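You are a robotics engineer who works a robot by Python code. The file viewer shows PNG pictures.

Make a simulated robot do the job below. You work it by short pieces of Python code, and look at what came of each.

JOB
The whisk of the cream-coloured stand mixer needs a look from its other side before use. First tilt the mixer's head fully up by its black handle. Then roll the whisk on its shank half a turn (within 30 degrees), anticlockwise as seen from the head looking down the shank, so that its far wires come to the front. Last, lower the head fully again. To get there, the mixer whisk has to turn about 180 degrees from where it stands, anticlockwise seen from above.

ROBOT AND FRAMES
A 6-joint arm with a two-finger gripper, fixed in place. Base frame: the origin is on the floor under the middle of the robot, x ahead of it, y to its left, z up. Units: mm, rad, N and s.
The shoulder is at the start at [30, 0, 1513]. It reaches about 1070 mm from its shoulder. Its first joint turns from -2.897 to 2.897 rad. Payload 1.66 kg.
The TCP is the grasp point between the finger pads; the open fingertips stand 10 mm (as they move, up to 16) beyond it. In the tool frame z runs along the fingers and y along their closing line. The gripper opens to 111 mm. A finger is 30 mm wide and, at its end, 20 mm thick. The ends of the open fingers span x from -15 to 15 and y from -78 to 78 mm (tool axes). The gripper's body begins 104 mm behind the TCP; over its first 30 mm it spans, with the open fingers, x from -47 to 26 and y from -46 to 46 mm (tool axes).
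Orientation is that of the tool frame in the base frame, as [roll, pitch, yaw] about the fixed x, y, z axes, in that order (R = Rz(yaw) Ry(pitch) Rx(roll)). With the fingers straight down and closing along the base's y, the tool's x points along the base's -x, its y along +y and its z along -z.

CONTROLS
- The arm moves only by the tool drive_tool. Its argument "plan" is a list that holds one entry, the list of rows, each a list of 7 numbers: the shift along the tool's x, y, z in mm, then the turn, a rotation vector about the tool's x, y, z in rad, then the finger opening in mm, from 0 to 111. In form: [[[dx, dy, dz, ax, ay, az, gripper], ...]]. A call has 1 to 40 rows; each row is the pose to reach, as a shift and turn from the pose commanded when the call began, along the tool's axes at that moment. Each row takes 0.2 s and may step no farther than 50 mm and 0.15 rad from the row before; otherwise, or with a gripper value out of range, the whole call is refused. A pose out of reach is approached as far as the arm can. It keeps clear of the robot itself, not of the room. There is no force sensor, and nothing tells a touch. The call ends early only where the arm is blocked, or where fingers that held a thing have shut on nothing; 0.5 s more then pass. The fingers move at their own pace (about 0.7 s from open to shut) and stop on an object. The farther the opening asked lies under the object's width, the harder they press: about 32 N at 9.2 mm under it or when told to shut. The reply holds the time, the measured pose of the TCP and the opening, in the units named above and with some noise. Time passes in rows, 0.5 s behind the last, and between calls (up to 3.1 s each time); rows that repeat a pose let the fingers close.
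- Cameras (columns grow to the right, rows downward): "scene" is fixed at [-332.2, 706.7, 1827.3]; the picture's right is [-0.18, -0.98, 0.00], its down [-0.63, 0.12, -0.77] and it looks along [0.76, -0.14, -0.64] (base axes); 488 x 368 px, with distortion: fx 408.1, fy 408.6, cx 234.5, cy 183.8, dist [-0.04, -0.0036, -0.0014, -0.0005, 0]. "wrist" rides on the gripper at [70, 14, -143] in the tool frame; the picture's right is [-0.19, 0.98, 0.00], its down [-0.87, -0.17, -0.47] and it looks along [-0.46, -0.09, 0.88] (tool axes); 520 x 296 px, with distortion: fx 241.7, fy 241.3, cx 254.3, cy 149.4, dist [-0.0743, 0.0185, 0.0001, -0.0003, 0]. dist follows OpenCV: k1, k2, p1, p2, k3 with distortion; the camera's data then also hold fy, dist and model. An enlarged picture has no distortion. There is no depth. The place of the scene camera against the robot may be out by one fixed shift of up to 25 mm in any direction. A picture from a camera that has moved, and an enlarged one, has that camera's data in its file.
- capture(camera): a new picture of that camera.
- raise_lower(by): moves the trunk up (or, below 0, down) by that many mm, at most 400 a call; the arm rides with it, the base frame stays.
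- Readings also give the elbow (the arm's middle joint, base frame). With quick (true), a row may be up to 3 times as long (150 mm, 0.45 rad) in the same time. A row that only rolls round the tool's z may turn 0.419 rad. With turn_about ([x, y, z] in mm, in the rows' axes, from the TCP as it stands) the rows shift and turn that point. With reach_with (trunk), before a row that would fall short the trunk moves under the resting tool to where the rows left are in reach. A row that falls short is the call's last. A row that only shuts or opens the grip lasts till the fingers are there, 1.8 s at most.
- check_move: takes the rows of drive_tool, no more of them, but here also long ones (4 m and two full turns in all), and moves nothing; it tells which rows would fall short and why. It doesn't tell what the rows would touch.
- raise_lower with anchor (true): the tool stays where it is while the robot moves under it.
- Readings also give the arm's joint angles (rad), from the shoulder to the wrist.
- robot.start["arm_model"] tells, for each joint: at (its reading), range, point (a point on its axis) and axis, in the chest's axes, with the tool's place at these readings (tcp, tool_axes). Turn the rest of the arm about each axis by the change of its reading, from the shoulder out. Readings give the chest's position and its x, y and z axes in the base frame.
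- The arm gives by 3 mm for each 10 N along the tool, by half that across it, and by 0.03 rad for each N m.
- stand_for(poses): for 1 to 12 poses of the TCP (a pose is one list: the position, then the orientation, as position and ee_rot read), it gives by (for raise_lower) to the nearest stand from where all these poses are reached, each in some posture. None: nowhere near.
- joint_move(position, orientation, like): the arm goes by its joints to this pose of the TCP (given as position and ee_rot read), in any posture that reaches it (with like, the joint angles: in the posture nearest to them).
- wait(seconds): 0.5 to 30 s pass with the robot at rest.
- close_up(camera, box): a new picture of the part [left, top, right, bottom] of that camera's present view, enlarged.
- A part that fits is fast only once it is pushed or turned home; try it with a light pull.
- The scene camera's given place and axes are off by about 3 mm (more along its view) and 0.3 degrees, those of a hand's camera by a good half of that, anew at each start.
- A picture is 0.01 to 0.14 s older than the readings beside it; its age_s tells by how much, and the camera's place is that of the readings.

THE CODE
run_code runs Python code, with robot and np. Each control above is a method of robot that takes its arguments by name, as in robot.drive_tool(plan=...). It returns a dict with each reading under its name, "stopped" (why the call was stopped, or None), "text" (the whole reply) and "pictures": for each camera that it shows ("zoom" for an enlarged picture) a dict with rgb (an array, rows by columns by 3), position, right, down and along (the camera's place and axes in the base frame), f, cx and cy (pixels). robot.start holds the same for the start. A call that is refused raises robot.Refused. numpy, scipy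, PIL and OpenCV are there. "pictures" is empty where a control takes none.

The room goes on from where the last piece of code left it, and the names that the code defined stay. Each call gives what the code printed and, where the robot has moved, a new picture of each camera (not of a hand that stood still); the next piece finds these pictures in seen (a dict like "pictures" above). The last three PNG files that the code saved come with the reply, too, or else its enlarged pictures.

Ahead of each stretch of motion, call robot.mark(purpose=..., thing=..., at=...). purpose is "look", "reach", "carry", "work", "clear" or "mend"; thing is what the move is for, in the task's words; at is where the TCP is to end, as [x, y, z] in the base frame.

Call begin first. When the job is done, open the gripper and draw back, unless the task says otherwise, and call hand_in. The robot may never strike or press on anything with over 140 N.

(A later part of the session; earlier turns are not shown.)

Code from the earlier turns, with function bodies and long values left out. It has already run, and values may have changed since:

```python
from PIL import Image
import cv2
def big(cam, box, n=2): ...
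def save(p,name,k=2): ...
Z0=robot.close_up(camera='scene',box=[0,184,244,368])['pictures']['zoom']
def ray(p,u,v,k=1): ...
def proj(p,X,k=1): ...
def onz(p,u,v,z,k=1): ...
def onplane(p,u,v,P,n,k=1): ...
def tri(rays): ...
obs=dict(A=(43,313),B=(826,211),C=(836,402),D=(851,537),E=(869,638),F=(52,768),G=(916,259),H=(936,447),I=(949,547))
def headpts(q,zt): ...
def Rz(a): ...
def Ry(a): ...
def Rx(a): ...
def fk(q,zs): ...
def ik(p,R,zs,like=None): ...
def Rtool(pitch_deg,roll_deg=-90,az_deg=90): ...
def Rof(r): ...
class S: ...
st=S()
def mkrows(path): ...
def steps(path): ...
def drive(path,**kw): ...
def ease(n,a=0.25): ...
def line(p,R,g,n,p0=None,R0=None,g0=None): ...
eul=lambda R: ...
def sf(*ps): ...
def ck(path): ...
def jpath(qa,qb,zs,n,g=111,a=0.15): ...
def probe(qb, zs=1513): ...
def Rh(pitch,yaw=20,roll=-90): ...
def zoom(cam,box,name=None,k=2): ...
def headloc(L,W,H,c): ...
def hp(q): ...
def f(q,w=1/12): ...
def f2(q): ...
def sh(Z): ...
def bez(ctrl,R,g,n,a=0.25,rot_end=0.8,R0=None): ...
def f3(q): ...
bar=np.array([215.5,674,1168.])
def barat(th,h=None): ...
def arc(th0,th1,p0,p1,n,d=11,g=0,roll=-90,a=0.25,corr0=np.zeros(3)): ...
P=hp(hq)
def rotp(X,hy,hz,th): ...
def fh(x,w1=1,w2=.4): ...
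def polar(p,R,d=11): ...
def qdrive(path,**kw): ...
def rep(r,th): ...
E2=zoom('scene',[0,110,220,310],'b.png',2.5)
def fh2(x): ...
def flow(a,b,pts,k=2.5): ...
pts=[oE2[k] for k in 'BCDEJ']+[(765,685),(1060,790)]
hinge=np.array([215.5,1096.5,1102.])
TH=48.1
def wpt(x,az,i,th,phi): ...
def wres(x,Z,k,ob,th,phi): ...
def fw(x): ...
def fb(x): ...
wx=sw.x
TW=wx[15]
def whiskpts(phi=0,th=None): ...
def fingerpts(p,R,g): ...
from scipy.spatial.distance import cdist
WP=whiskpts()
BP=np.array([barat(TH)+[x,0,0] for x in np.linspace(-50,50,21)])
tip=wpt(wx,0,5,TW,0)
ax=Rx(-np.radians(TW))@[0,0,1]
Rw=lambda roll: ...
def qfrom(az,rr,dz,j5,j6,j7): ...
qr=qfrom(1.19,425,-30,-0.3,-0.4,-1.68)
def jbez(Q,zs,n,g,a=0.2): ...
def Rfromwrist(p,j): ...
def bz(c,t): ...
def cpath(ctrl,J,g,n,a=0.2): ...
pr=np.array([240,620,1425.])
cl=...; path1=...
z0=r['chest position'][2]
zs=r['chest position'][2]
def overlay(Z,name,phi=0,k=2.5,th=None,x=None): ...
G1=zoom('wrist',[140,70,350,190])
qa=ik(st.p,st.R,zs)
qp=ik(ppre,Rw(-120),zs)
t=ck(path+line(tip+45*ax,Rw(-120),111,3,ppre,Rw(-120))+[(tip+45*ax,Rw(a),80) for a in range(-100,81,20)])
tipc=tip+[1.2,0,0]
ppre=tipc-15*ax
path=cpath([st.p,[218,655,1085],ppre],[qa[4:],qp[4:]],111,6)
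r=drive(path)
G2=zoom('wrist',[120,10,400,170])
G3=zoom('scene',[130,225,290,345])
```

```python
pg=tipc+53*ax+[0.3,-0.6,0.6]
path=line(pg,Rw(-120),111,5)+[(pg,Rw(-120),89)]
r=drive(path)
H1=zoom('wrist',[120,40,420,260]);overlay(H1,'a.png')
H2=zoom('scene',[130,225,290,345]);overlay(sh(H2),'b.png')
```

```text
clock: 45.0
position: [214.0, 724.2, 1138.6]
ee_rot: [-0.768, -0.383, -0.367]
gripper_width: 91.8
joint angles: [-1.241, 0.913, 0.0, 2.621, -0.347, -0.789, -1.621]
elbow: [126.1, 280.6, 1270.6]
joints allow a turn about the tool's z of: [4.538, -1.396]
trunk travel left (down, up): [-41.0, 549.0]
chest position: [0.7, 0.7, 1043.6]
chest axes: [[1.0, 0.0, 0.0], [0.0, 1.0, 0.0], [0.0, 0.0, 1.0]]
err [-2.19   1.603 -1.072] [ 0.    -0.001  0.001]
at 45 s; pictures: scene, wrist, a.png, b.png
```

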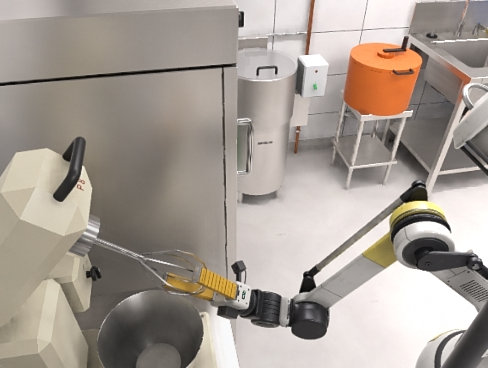

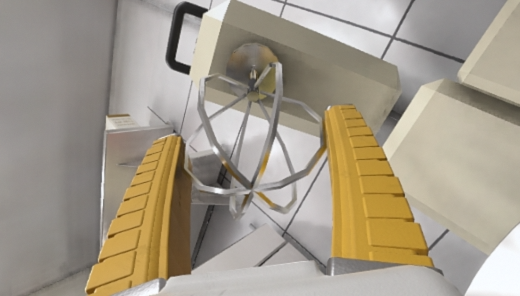

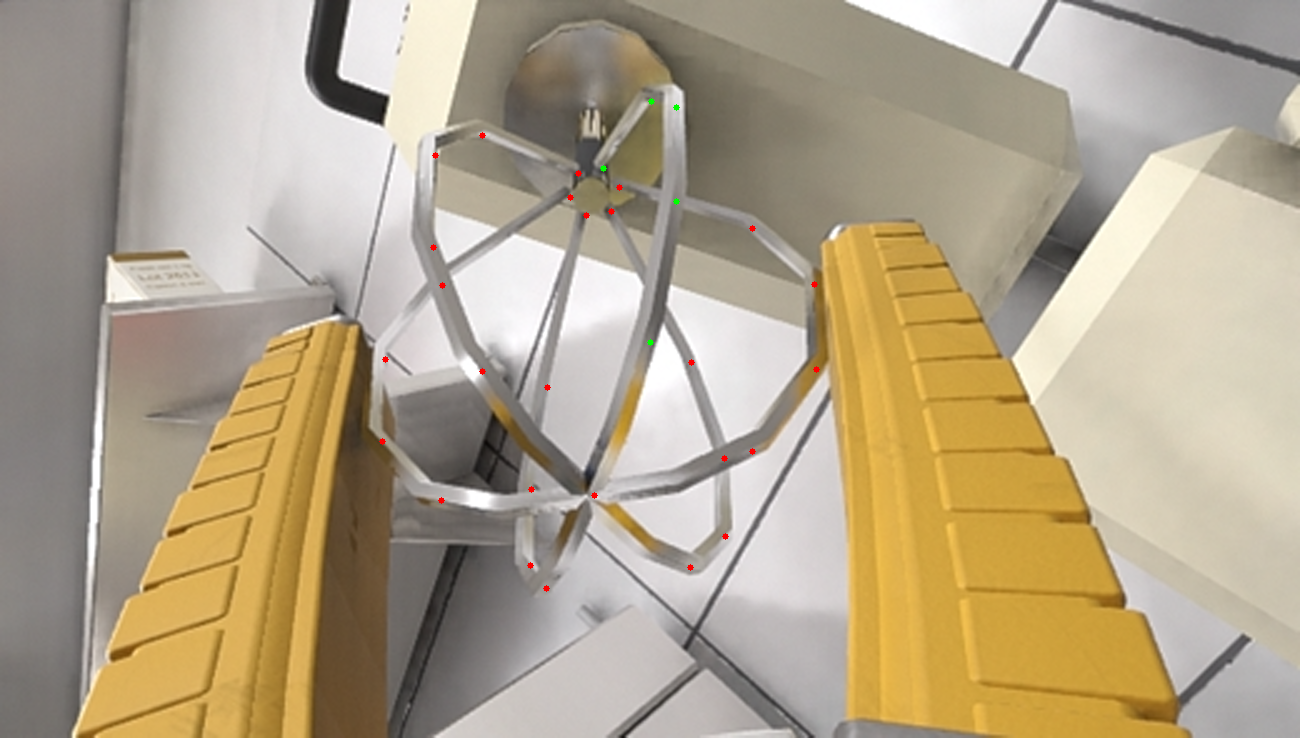

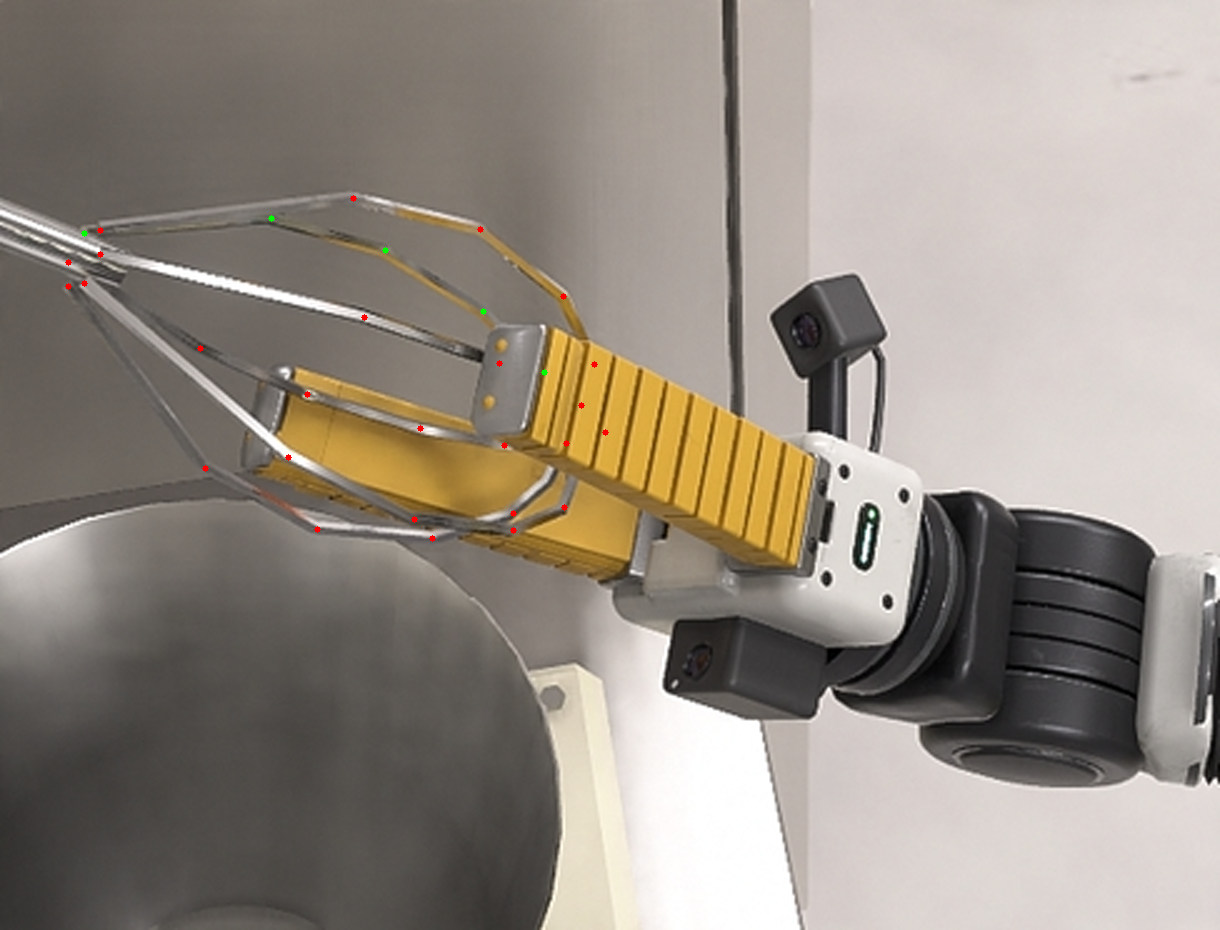

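```python
robot.mark(purpose='work',thing='mixer whisk, roll half a turn anticlockwise',at=list(map(float,pg)))
pg2=pg+[-0.5,0.3,-0.3]
path=[(pg2,Rw(-120+a),85) for a in (1,6,16,25,30)]
r=drive(path)
H3=zoom('wrist',[120,40,420,260]);overlay(H3,'a.png',30)
H4=zoom('scene',[130,225,290,345]);overlay(sh(H4),'b.png',30)
```

```text
clock: 46.3
position: [213.8, 721.8, 1140.0]
ee_rot: [-0.841, -0.004, 0.0]
gripper_width: 91.8
joint angles: [-1.241, 0.908, 0.0, 2.621, -0.347, -0.789, -1.1]
elbow: [126.5, 283.2, 1271.7]
joints allow a turn about the tool's z of: [4.014, -1.92]
trunk travel left (down, up): [-41.0, 549.0]
chest position: [0.4, -1.3, 1042.9]
chest axes: [[1.0, 0.0, 0.0004], [0.0, 1.0, 0.0007], [-0.0004, -0.0007, 1.0]]
err [-1.89  -1.097  0.628] [-0.    -0.004 -0.   ]
at 46 s; pictures: scene, wrist, a.png, b.png
```

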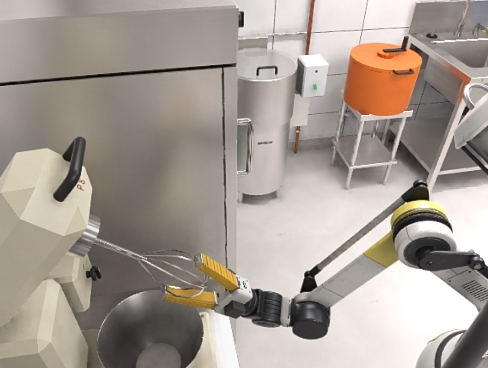

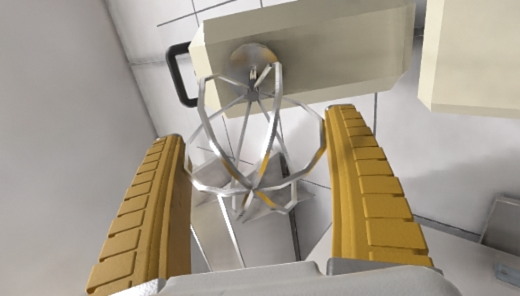

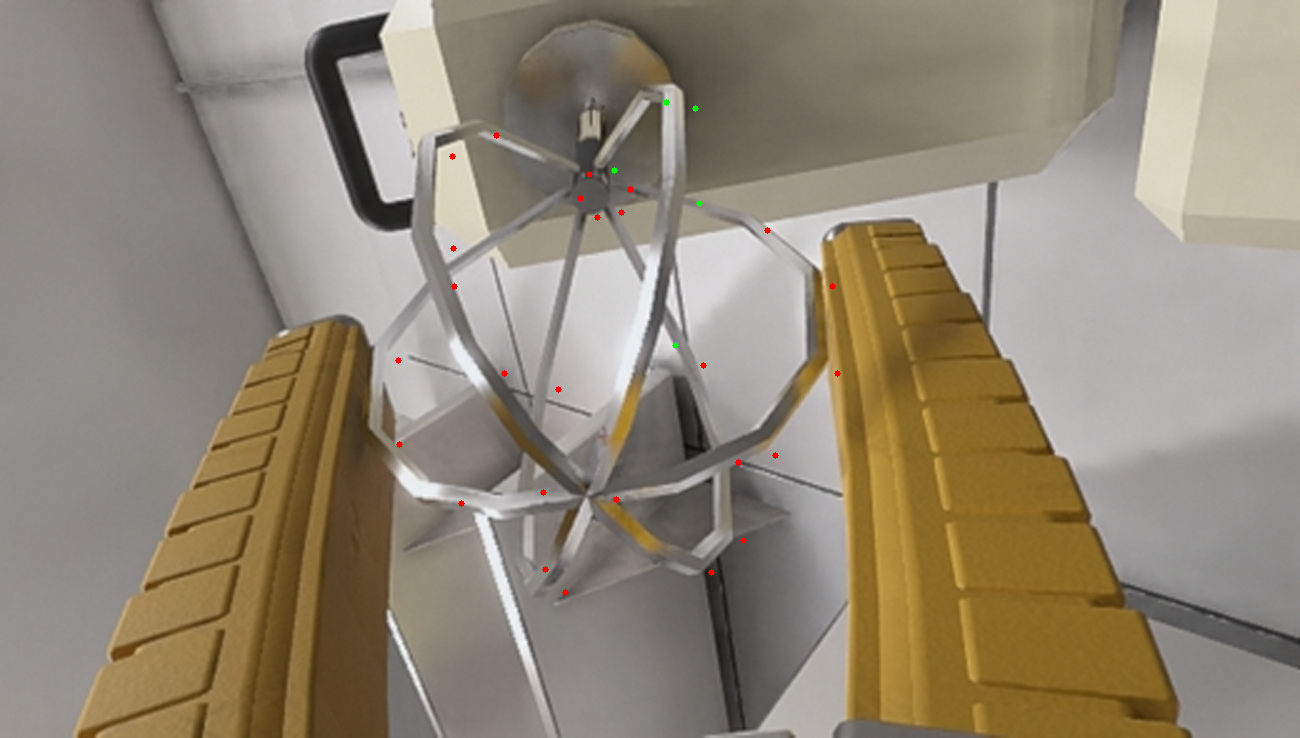

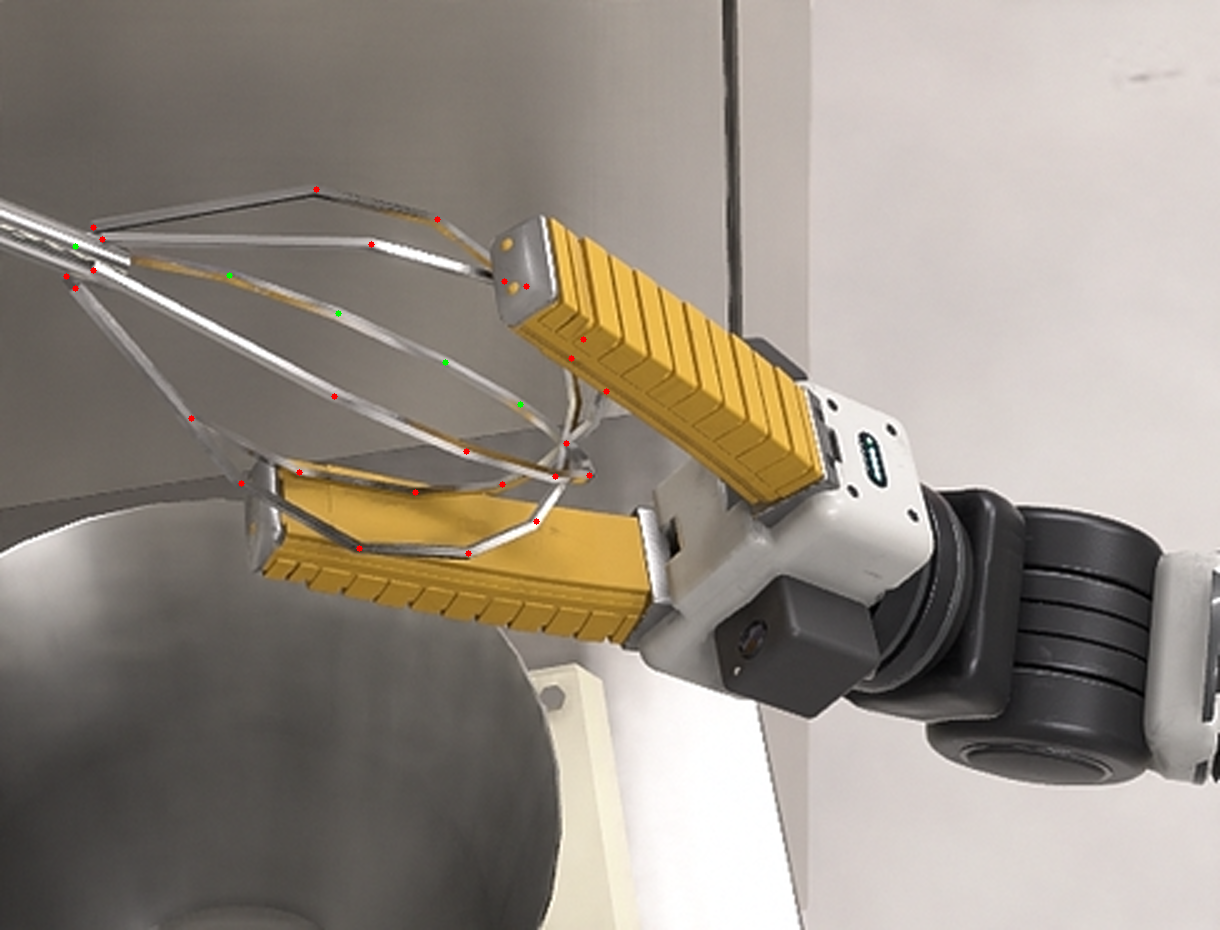

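```python
cen=np.array([215.4,723.2,1139.1])
path=[(cen-1.2*Rw(-90+150*t)[:,0],Rw(-90+150*t),85) for t in ease(15,0.2)];print(steps(path))
r=drive(path)
H5=zoom('wrist',[120,40,420,260]);overlay(H5,'a.png',180)
H6=zoom('scene',[130,225,290,345]);overlay(sh(H6),'b.png',180)
print(flow(E2,zoom('scene',[0,110,220,310]),pts[:5]))
```

```text
[1.533 0.218]
clock: 49.7
position: [219.4, 722.8, 1140.1]
ee_rot: [0.768, 0.374, 2.768]
gripper_width: 87.2
joint angles: [-1.237, 0.911, 0.0, 2.62, -0.339, -0.787, 1.517]
elbow: [126.0, 280.3, 1271.9]
joints allow a turn about the tool's z of: [1.396, -4.538]
trunk travel left (down, up): [-41.0, 549.0]
chest position: [0.6, -1.4, 1043.5]
chest axes: [[1.0, 0.0, -0.0006], [0.0, 1.0, 0.0009], [0.0006, -0.0009, 1.0]]
err [2.961 0.    0.553] [ 0.003  0.007 -0.006]
[[5.233 0.843]
 [5.416 1.832]
 [4.982 0.895]
 [5.769 1.889]
 [3.434 1.806]]
at 50 s; pictures: scene, wrist, a.png, b.png
```

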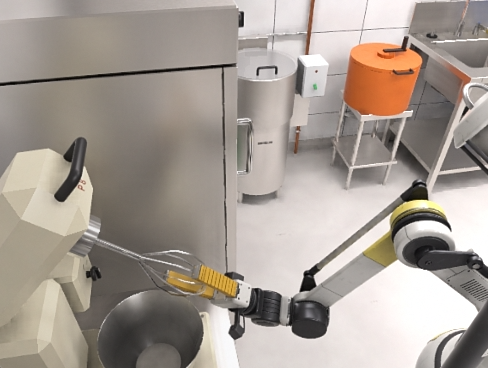

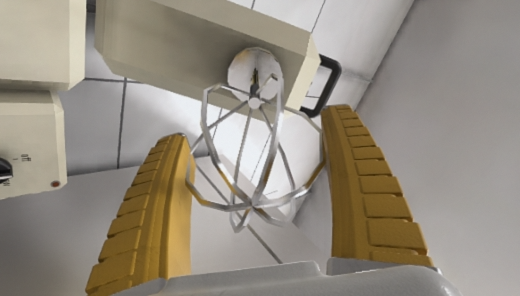

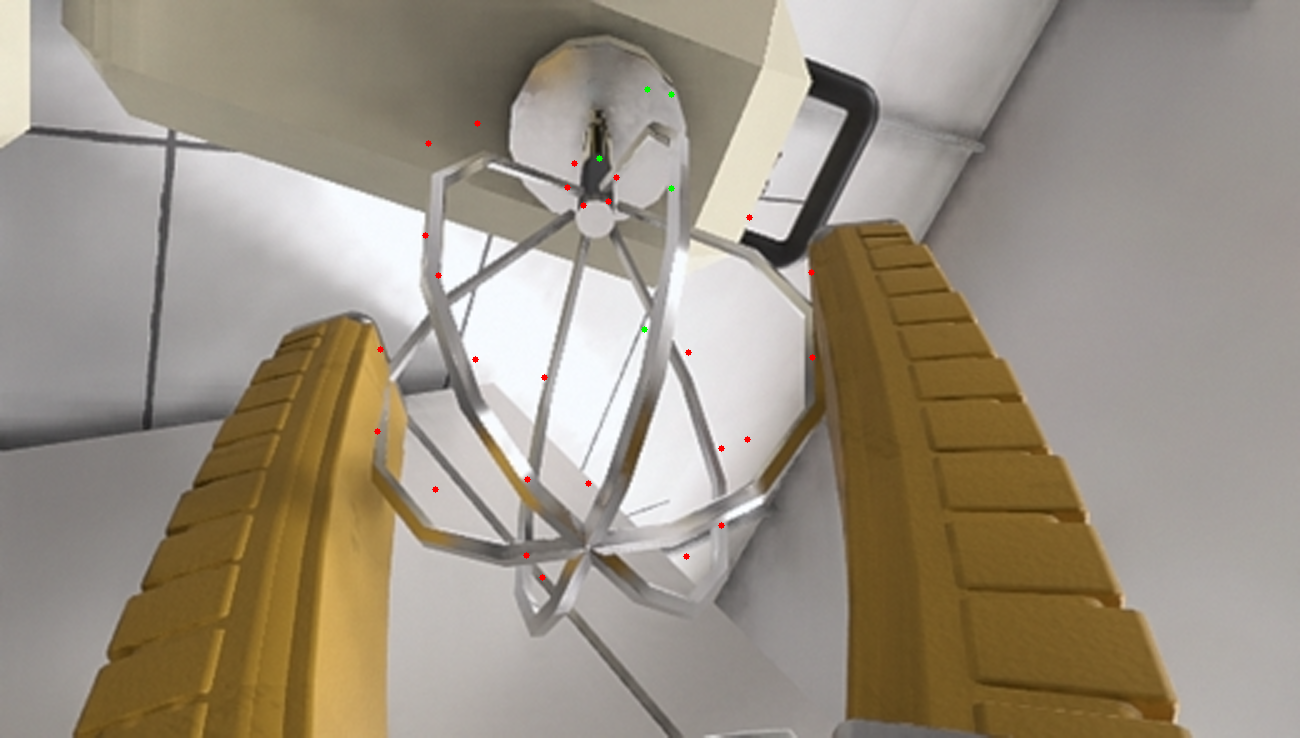

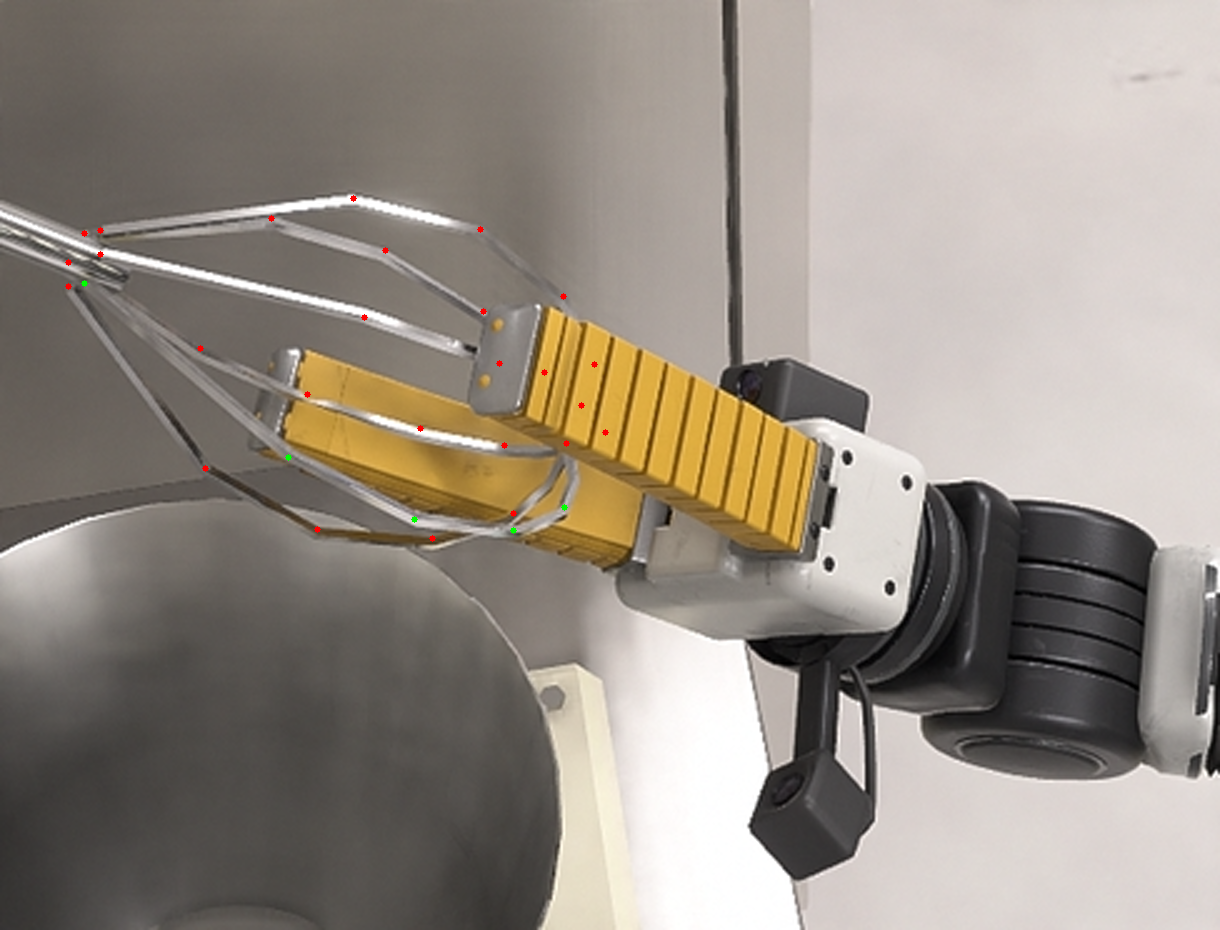

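```python
zs=r['chest position'][2]
pr2=np.array([240,620,1103.]);jr2=np.array([-0.3,-0.4,-1.68+np.pi])
pw=tipc-10*ax
qw=ik(pw,Rw(60),zs);print(qw)
seg1=[(cen+(pw-cen)*t,Rw(60),111) for t in (0.1,0.35,0.67,1.0)]
seg2=[(bz([pw,[218,652,1080],pr2],t),Rfromwrist(bz([pw,[218,652,1080],pr2],t),bz([qw[4:],jr2],u)),111) for t,u in zip((0.27,0.52,0.74,0.9,1.0),(0.12,0.36,0.62,0.86,1.0))]
path=[(cen,Rw(60),111)]+seg1+seg2
WP=whiskpts(180,TW-0.23)
print(steps(path),[round(cdist(fingerpts(p,R,g),WP).min()) for p,R,g in path])
p,R,g=path[-1];dmin=min(cdist(fingerpts(p+[0,0,d],R,g),WP).min() for d in range(0,335,5));print(dmin)
t=ck(path);print(t)
assert t.startswith('every') and dmin>25
robot.mark(purpose='clear',thing='mixer whisk',at=list(map(float,pr2)))
r=drive(path)
I1=zoom('scene',[130,235,220,305]);overlay(sh(I1),'a.png',180,th=TW-0.23)
print(flow(E2,zoom('scene',[0,110,220,310]),pts[:5]))
```

```text
[-1.206  0.968  0.     2.797 -0.379 -0.801  1.567]
[20.797  0.106] [4, 6, 10, 17, 26, 35, 41, 46, 51, 55]
38.70106386548451
every row is in reach
clock: 52.2
position: [239.7, 621.4, 1104.9]
ee_rot: [1.152, 0.4, 2.724]
gripper_width: 110.6
joint angles: [-1.203, 0.649, 0.0, 2.85, -0.291, -0.401, 1.452]
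elbow: [111.7, 211.4, 1341.1]
joints allow a turn about the tool's z of: [1.571, -4.363]
trunk travel left (down, up): [-41.0, 549.0]
chest position: [0.2, 0.1, 1043.2]
chest axes: [[1.0, 0.0, -0.0001], [0.0, 1.0, 0.0001], [0.0001, -0.0001, 1.0]]
err [-0.3  1.4  1.9] [ 0.003 -0.001  0.002]
[[5.938 1.001]
 [6.279 1.866]
 [5.911 1.148]
 [6.496 2.138]
 [4.246 2.169]]
at 52 s; pictures: scene, wrist, a.png
```

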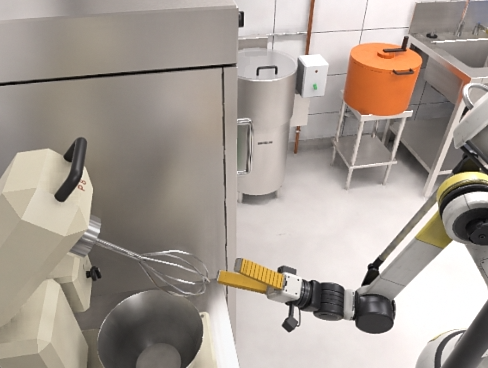

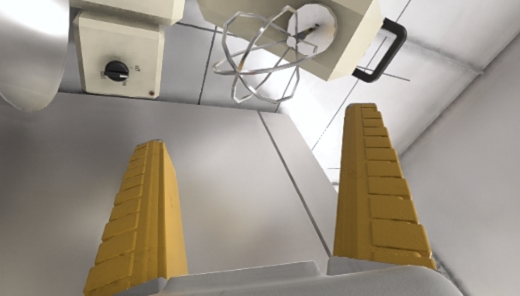

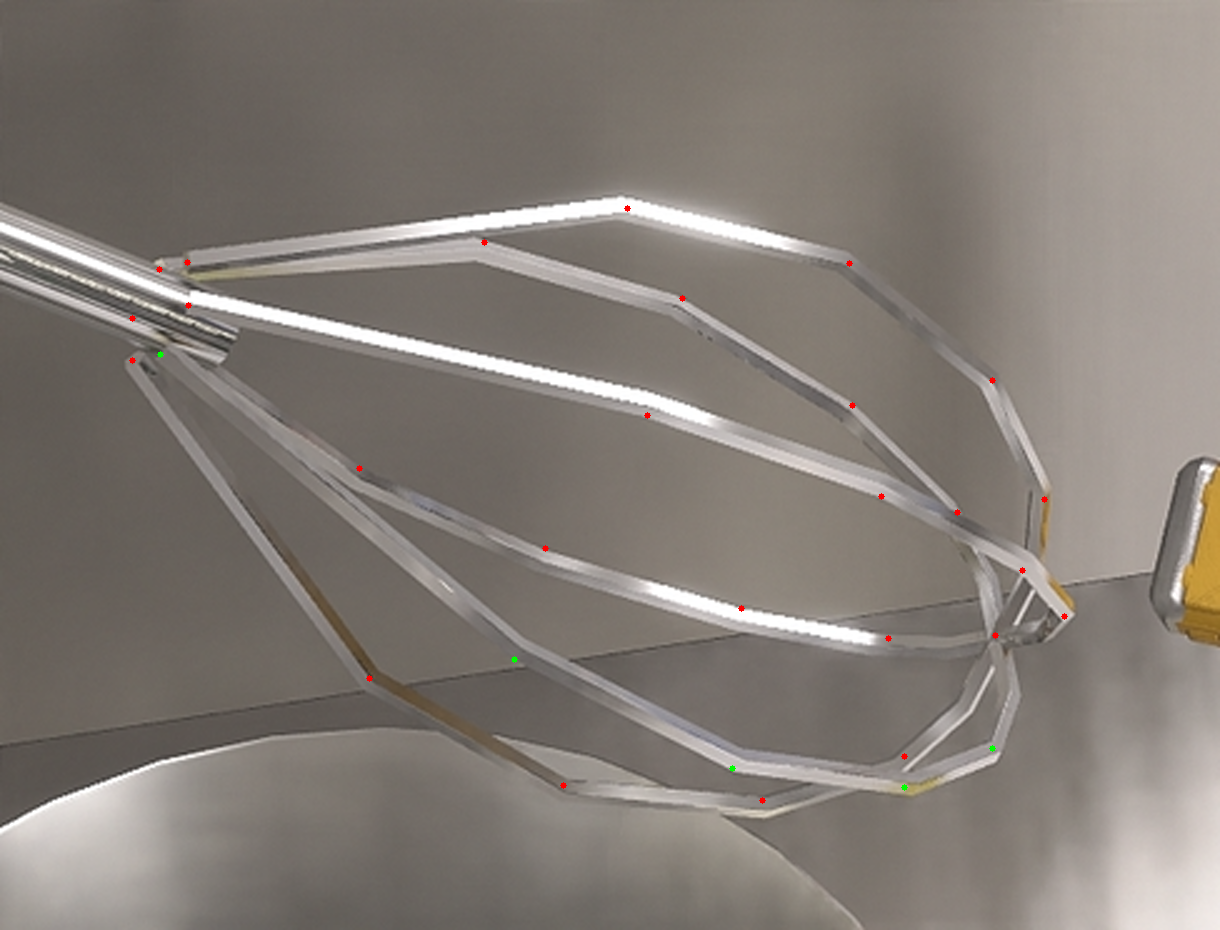

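```python
TH2=TH-0.27
Rt=Rtool(38,90);pt=barat(TH2)+9*Rt[:,2]
robot.mark(purpose='reach',thing="mixer head's black handle",at=list(map(float,pt)))
r=robot.raise_lower(by=320);print(r['text']);zs=r['chest position'][2]
st.p=0.5*(st.p+[0,0,320])+0.5*np.array(r['position'])
qt=ik(pt,Rt,zs);BP=np.array([barat(TH2)+[x,0,0] for x in np.linspace(-50,50,21)])
path=cpath([st.p,[350,745,1435],pt-55*Rt[:,2]+[12,0,0],pt],[jr2,qt[4:]*.7+jr2*.3,qt[4:]],60,16,0.18);path[-1]=(pt,Rt,60)
cl=[round(cdist(fingerpts(p,R,g),BP).min()-9) for p,R,g in path];print(steps(path),cl)
t=ck(path);print(t)
fl=flow(E2,zoom('scene',[0,110,220,310]),pts[:5]);print(fl)
assert t.startswith('every') and min(cl)>10 and abs(fl[1,0]-6.3)<5
r=drive(path)
J1=zoom('scene',[0,110,130,210],'a.png',2)
```

```text
clock: 56.2
position: [239.1, 621.7, 1423.6]
ee_rot: [1.151, 0.401, 2.722]
gripper_width: 110.6
joint angles: [-1.204, 0.653, 0.0, 2.854, -0.281, -0.401, 1.443]
elbow: [111.2, 208.4, 1661.0]
trunk travel left (down, up): [-361.0, 229.0]
chest position: [0.2, -0.5, 1362.8]
chest axes: [[1.0, 0.0, 0.0001], [0.0, 1.0, 0.0001], [-0.0001, -0.0001, 1.0]]
[27.819  0.111] [213, 201, 175, 147, 122, 98, 76, 57, 40, 26, 18, 15, 18, 19, 19, 19]
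every row is in reach
[[5.95  1.004]
 [6.373 1.803]
 [5.972 1.099]
 [6.643 2.094]
 [4.527 1.988]]
clock: 60.5
position: [215.1, 868.9, 1454.6]
ee_rot: [2.234, 0.001, 3.137]
gripper_width: 60.3
joint angles: [-1.304, 0.74, 0.0, 1.66, 0.321, 0.707, 1.161]
elbow: [99.2, 245.5, 1637.6]
joints allow a turn about the tool's z of: [1.745, -4.014]
trunk travel left (down, up): [-361.0, 229.0]
chest position: [0.3, -0.4, 1362.8]
chest axes: [[1.0, 0.0, 0.0], [0.0, 1.0, 0.0001], [0.0, -0.0001, 1.0]]
err [-0.4    0.03   0.695] [ 0.    -0.001 -0.005]
at 61 s; pictures: scene, wrist, a.png
```

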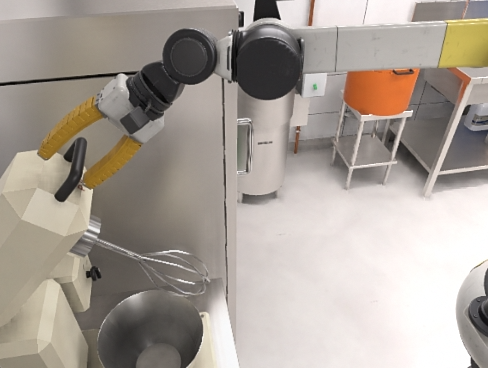

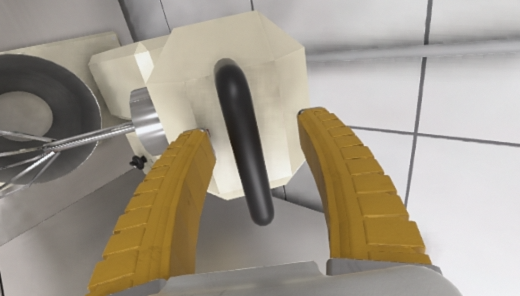

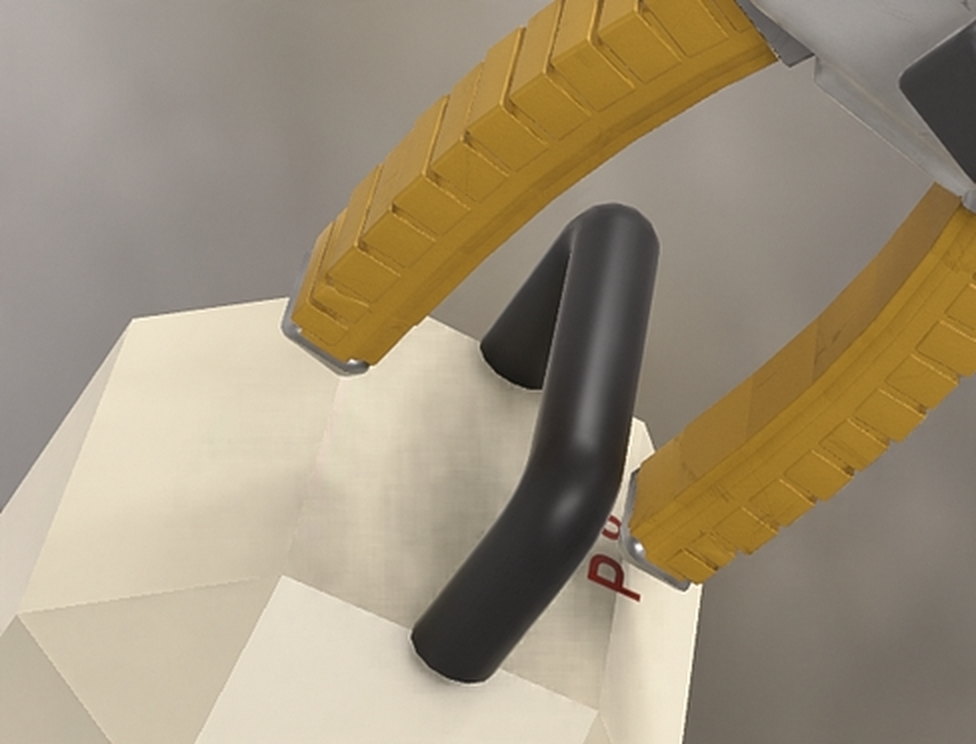

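```python
path=[(barat(TH2)+11*Rt[:,2],Rt,0)]+arc(TH2,-0.8,38,27,28,d=11,g=0,roll=90,a=0.28)
t=ck(path);print(t,steps(path));assert t.startswith('every')
robot.mark(purpose='work',thing='mixer head, lower fully by its black handle',at=list(map(float,path[-1][0])))
r=drive(path)
K1=zoom('scene',[0,184,244,368],'a.png',2.5)
p0=[obs[k] for k in 'BCDE']+[(757,730),(793,885),(1016,652),(497,790)]
print(flow(Z0,K1,p0));print('1 deg =',proj(sh(Z0),rotp(P['C'],*hinge[1:],1),2.5)-proj(sh(Z0),P['C'],2.5))
```

```text
every row is in reach [17.899  0.01 ]
clock: 66.5
position: [215.9, 685.9, 1160.0]
ee_rot: [2.046, 0.003, -3.137]
gripper_width: 2.4
joint angles: [-1.189, 0.878, 0.0, 2.812, 0.632, 0.602, 0.843]
elbow: [138.3, 266.0, 1602.3]
joints allow a turn about the tool's z of: [2.094, -3.84]
trunk travel left (down, up): [-361.0, 229.0]
chest position: [-0.7, 1.3, 1363.3]
chest axes: [[1.0, 0.0, 0.0005], [0.0, 1.0, -0.0004], [-0.0005, 0.0004, 1.0]]
err [0.4   2.979 2.899] [-0.004 -0.003  0.005]
[[-0.071 -0.061]
 [-0.197  0.364]
 [ 0.077 -0.239]
 [ 0.034 -0.342]
 [ 1.599 -1.626]
 [ 1.795 -4.939]
 [-0.042 -0.005]
 [-0.015 -0.702]]
1 deg = [[-8.308 -9.267]]
at 67 s; pictures: scene, wrist, a.png
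```

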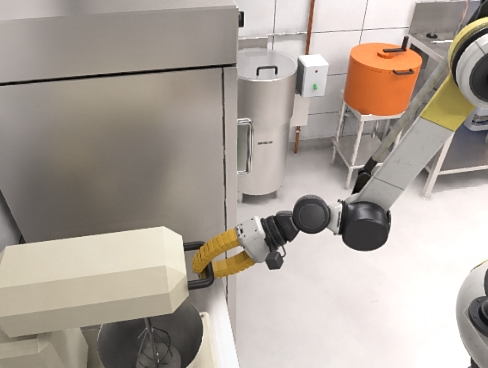

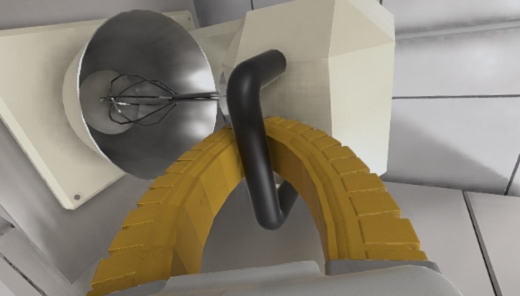

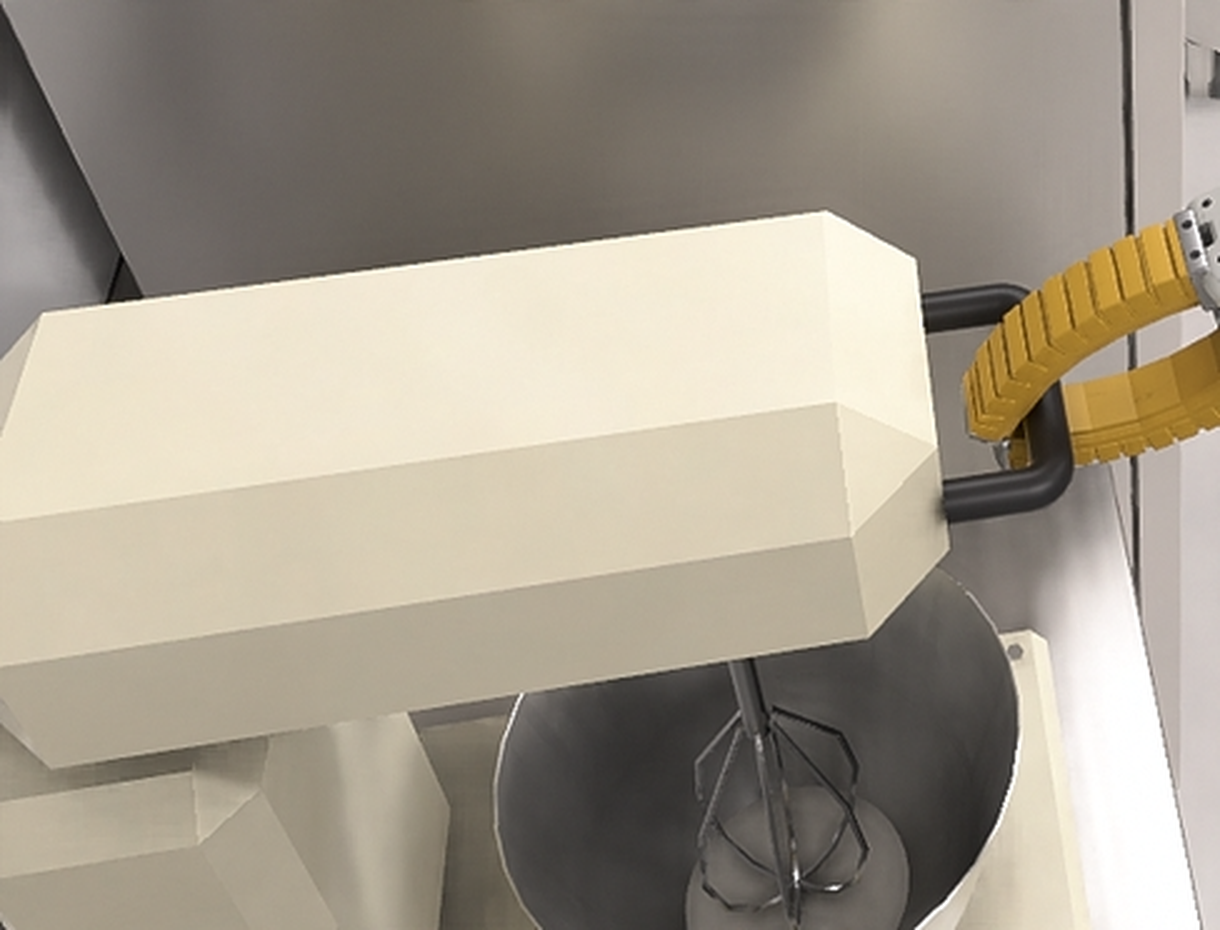

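```python
Rb=st.R;pb=bar+8*Rb[:,2];pe=np.array([235,570,1240.])
path=[(pb,Rb,50)]+[(bz([pb,pb-70*Rb[:,2],pe],t),Rb,50 if i<2 else 111) for i,t in enumerate(ease(7))]
t=ck(path);print(t,steps(path));assert t.startswith('every')
robot.mark(purpose='clear',thing="mixer head's black handle",at=list(map(float,pe)))
r=drive(path)
K2=zoom('scene',[0,184,244,368],'a.png',2);print(flow(Z0,K2,p0))
K3=zoom('scene',[120,310,190,368]);overlay(sh(K3),'b.png',180,k=2,th=0)
```

```text
every row is in reach [26.061  0.   ]
clock: 68.6
position: [236.1, 569.9, 1239.2]
ee_rot: [2.043, -0.004, -3.14]
gripper_width: 110.7
joint angles: [-1.037, 0.55, 0.0, 2.822, 0.787, 0.7, 0.656]
elbow: [132.3, 167.8, 1680.5]
joints allow a turn about the tool's z of: [2.269, -3.665]
trunk travel left (down, up): [-361.0, 229.0]
chest position: [0.2, 0.3, 1363.3]
chest axes: [[1.0, 0.0, -0.0001], [0.0, 1.0, 0.0], [0.0001, 0.0, 1.0]]
err [ 1.1 -0.1 -0.8] [-0.001  0.004  0.002]
[[-0.045 -0.058]
 [-0.107  0.22 ]
 [ 0.189 -0.067]
 [ 0.045 -0.316]
 [ 1.629 -1.596]
 [ 1.621 -4.181]
 [-0.038  0.005]
 [-0.011 -1.066]]
at 69 s; pictures: scene, wrist, a.png, b.png
```

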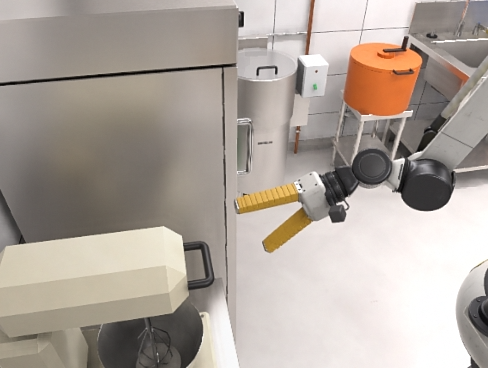

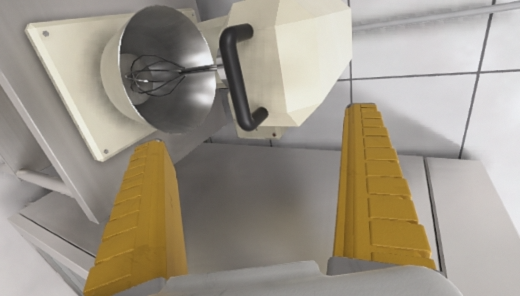

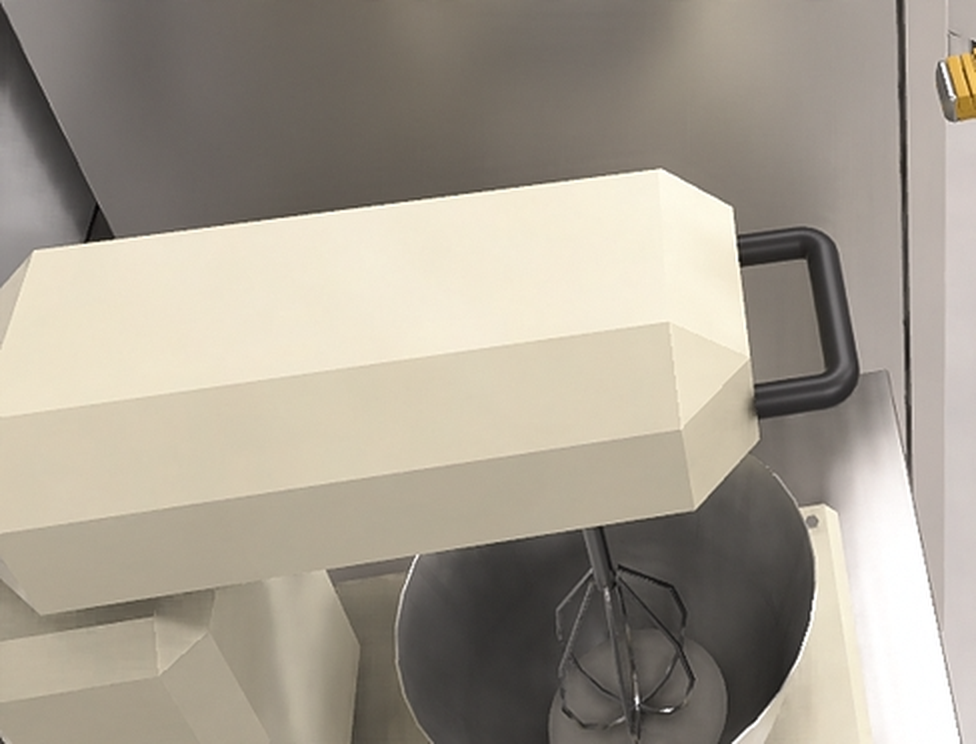

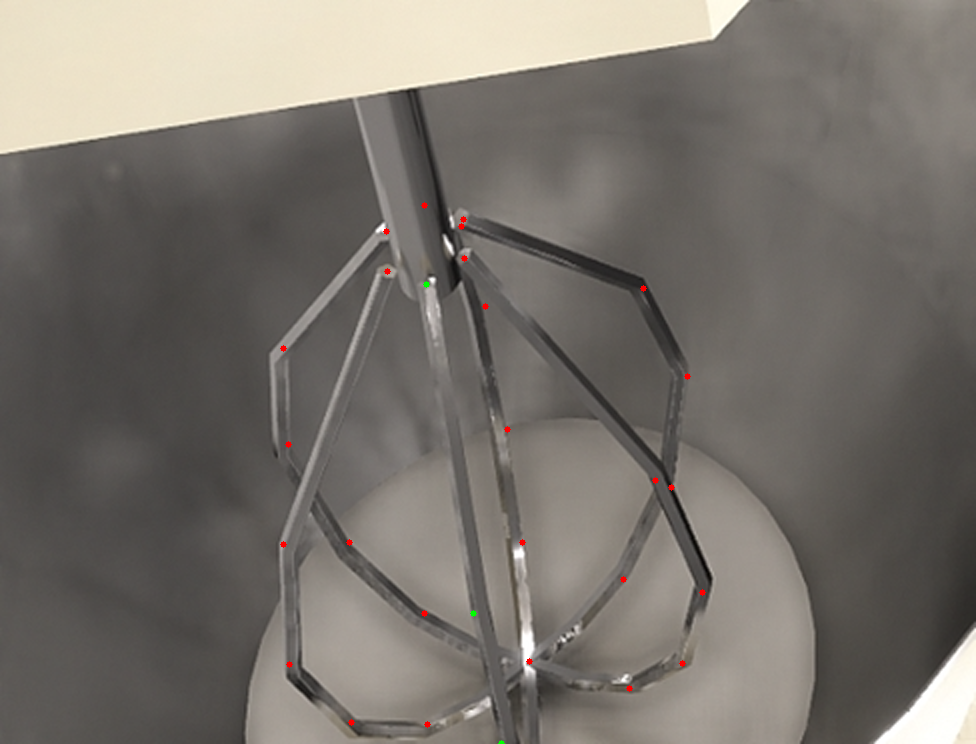

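Request:
hand_in()

```text
Handed in.
```

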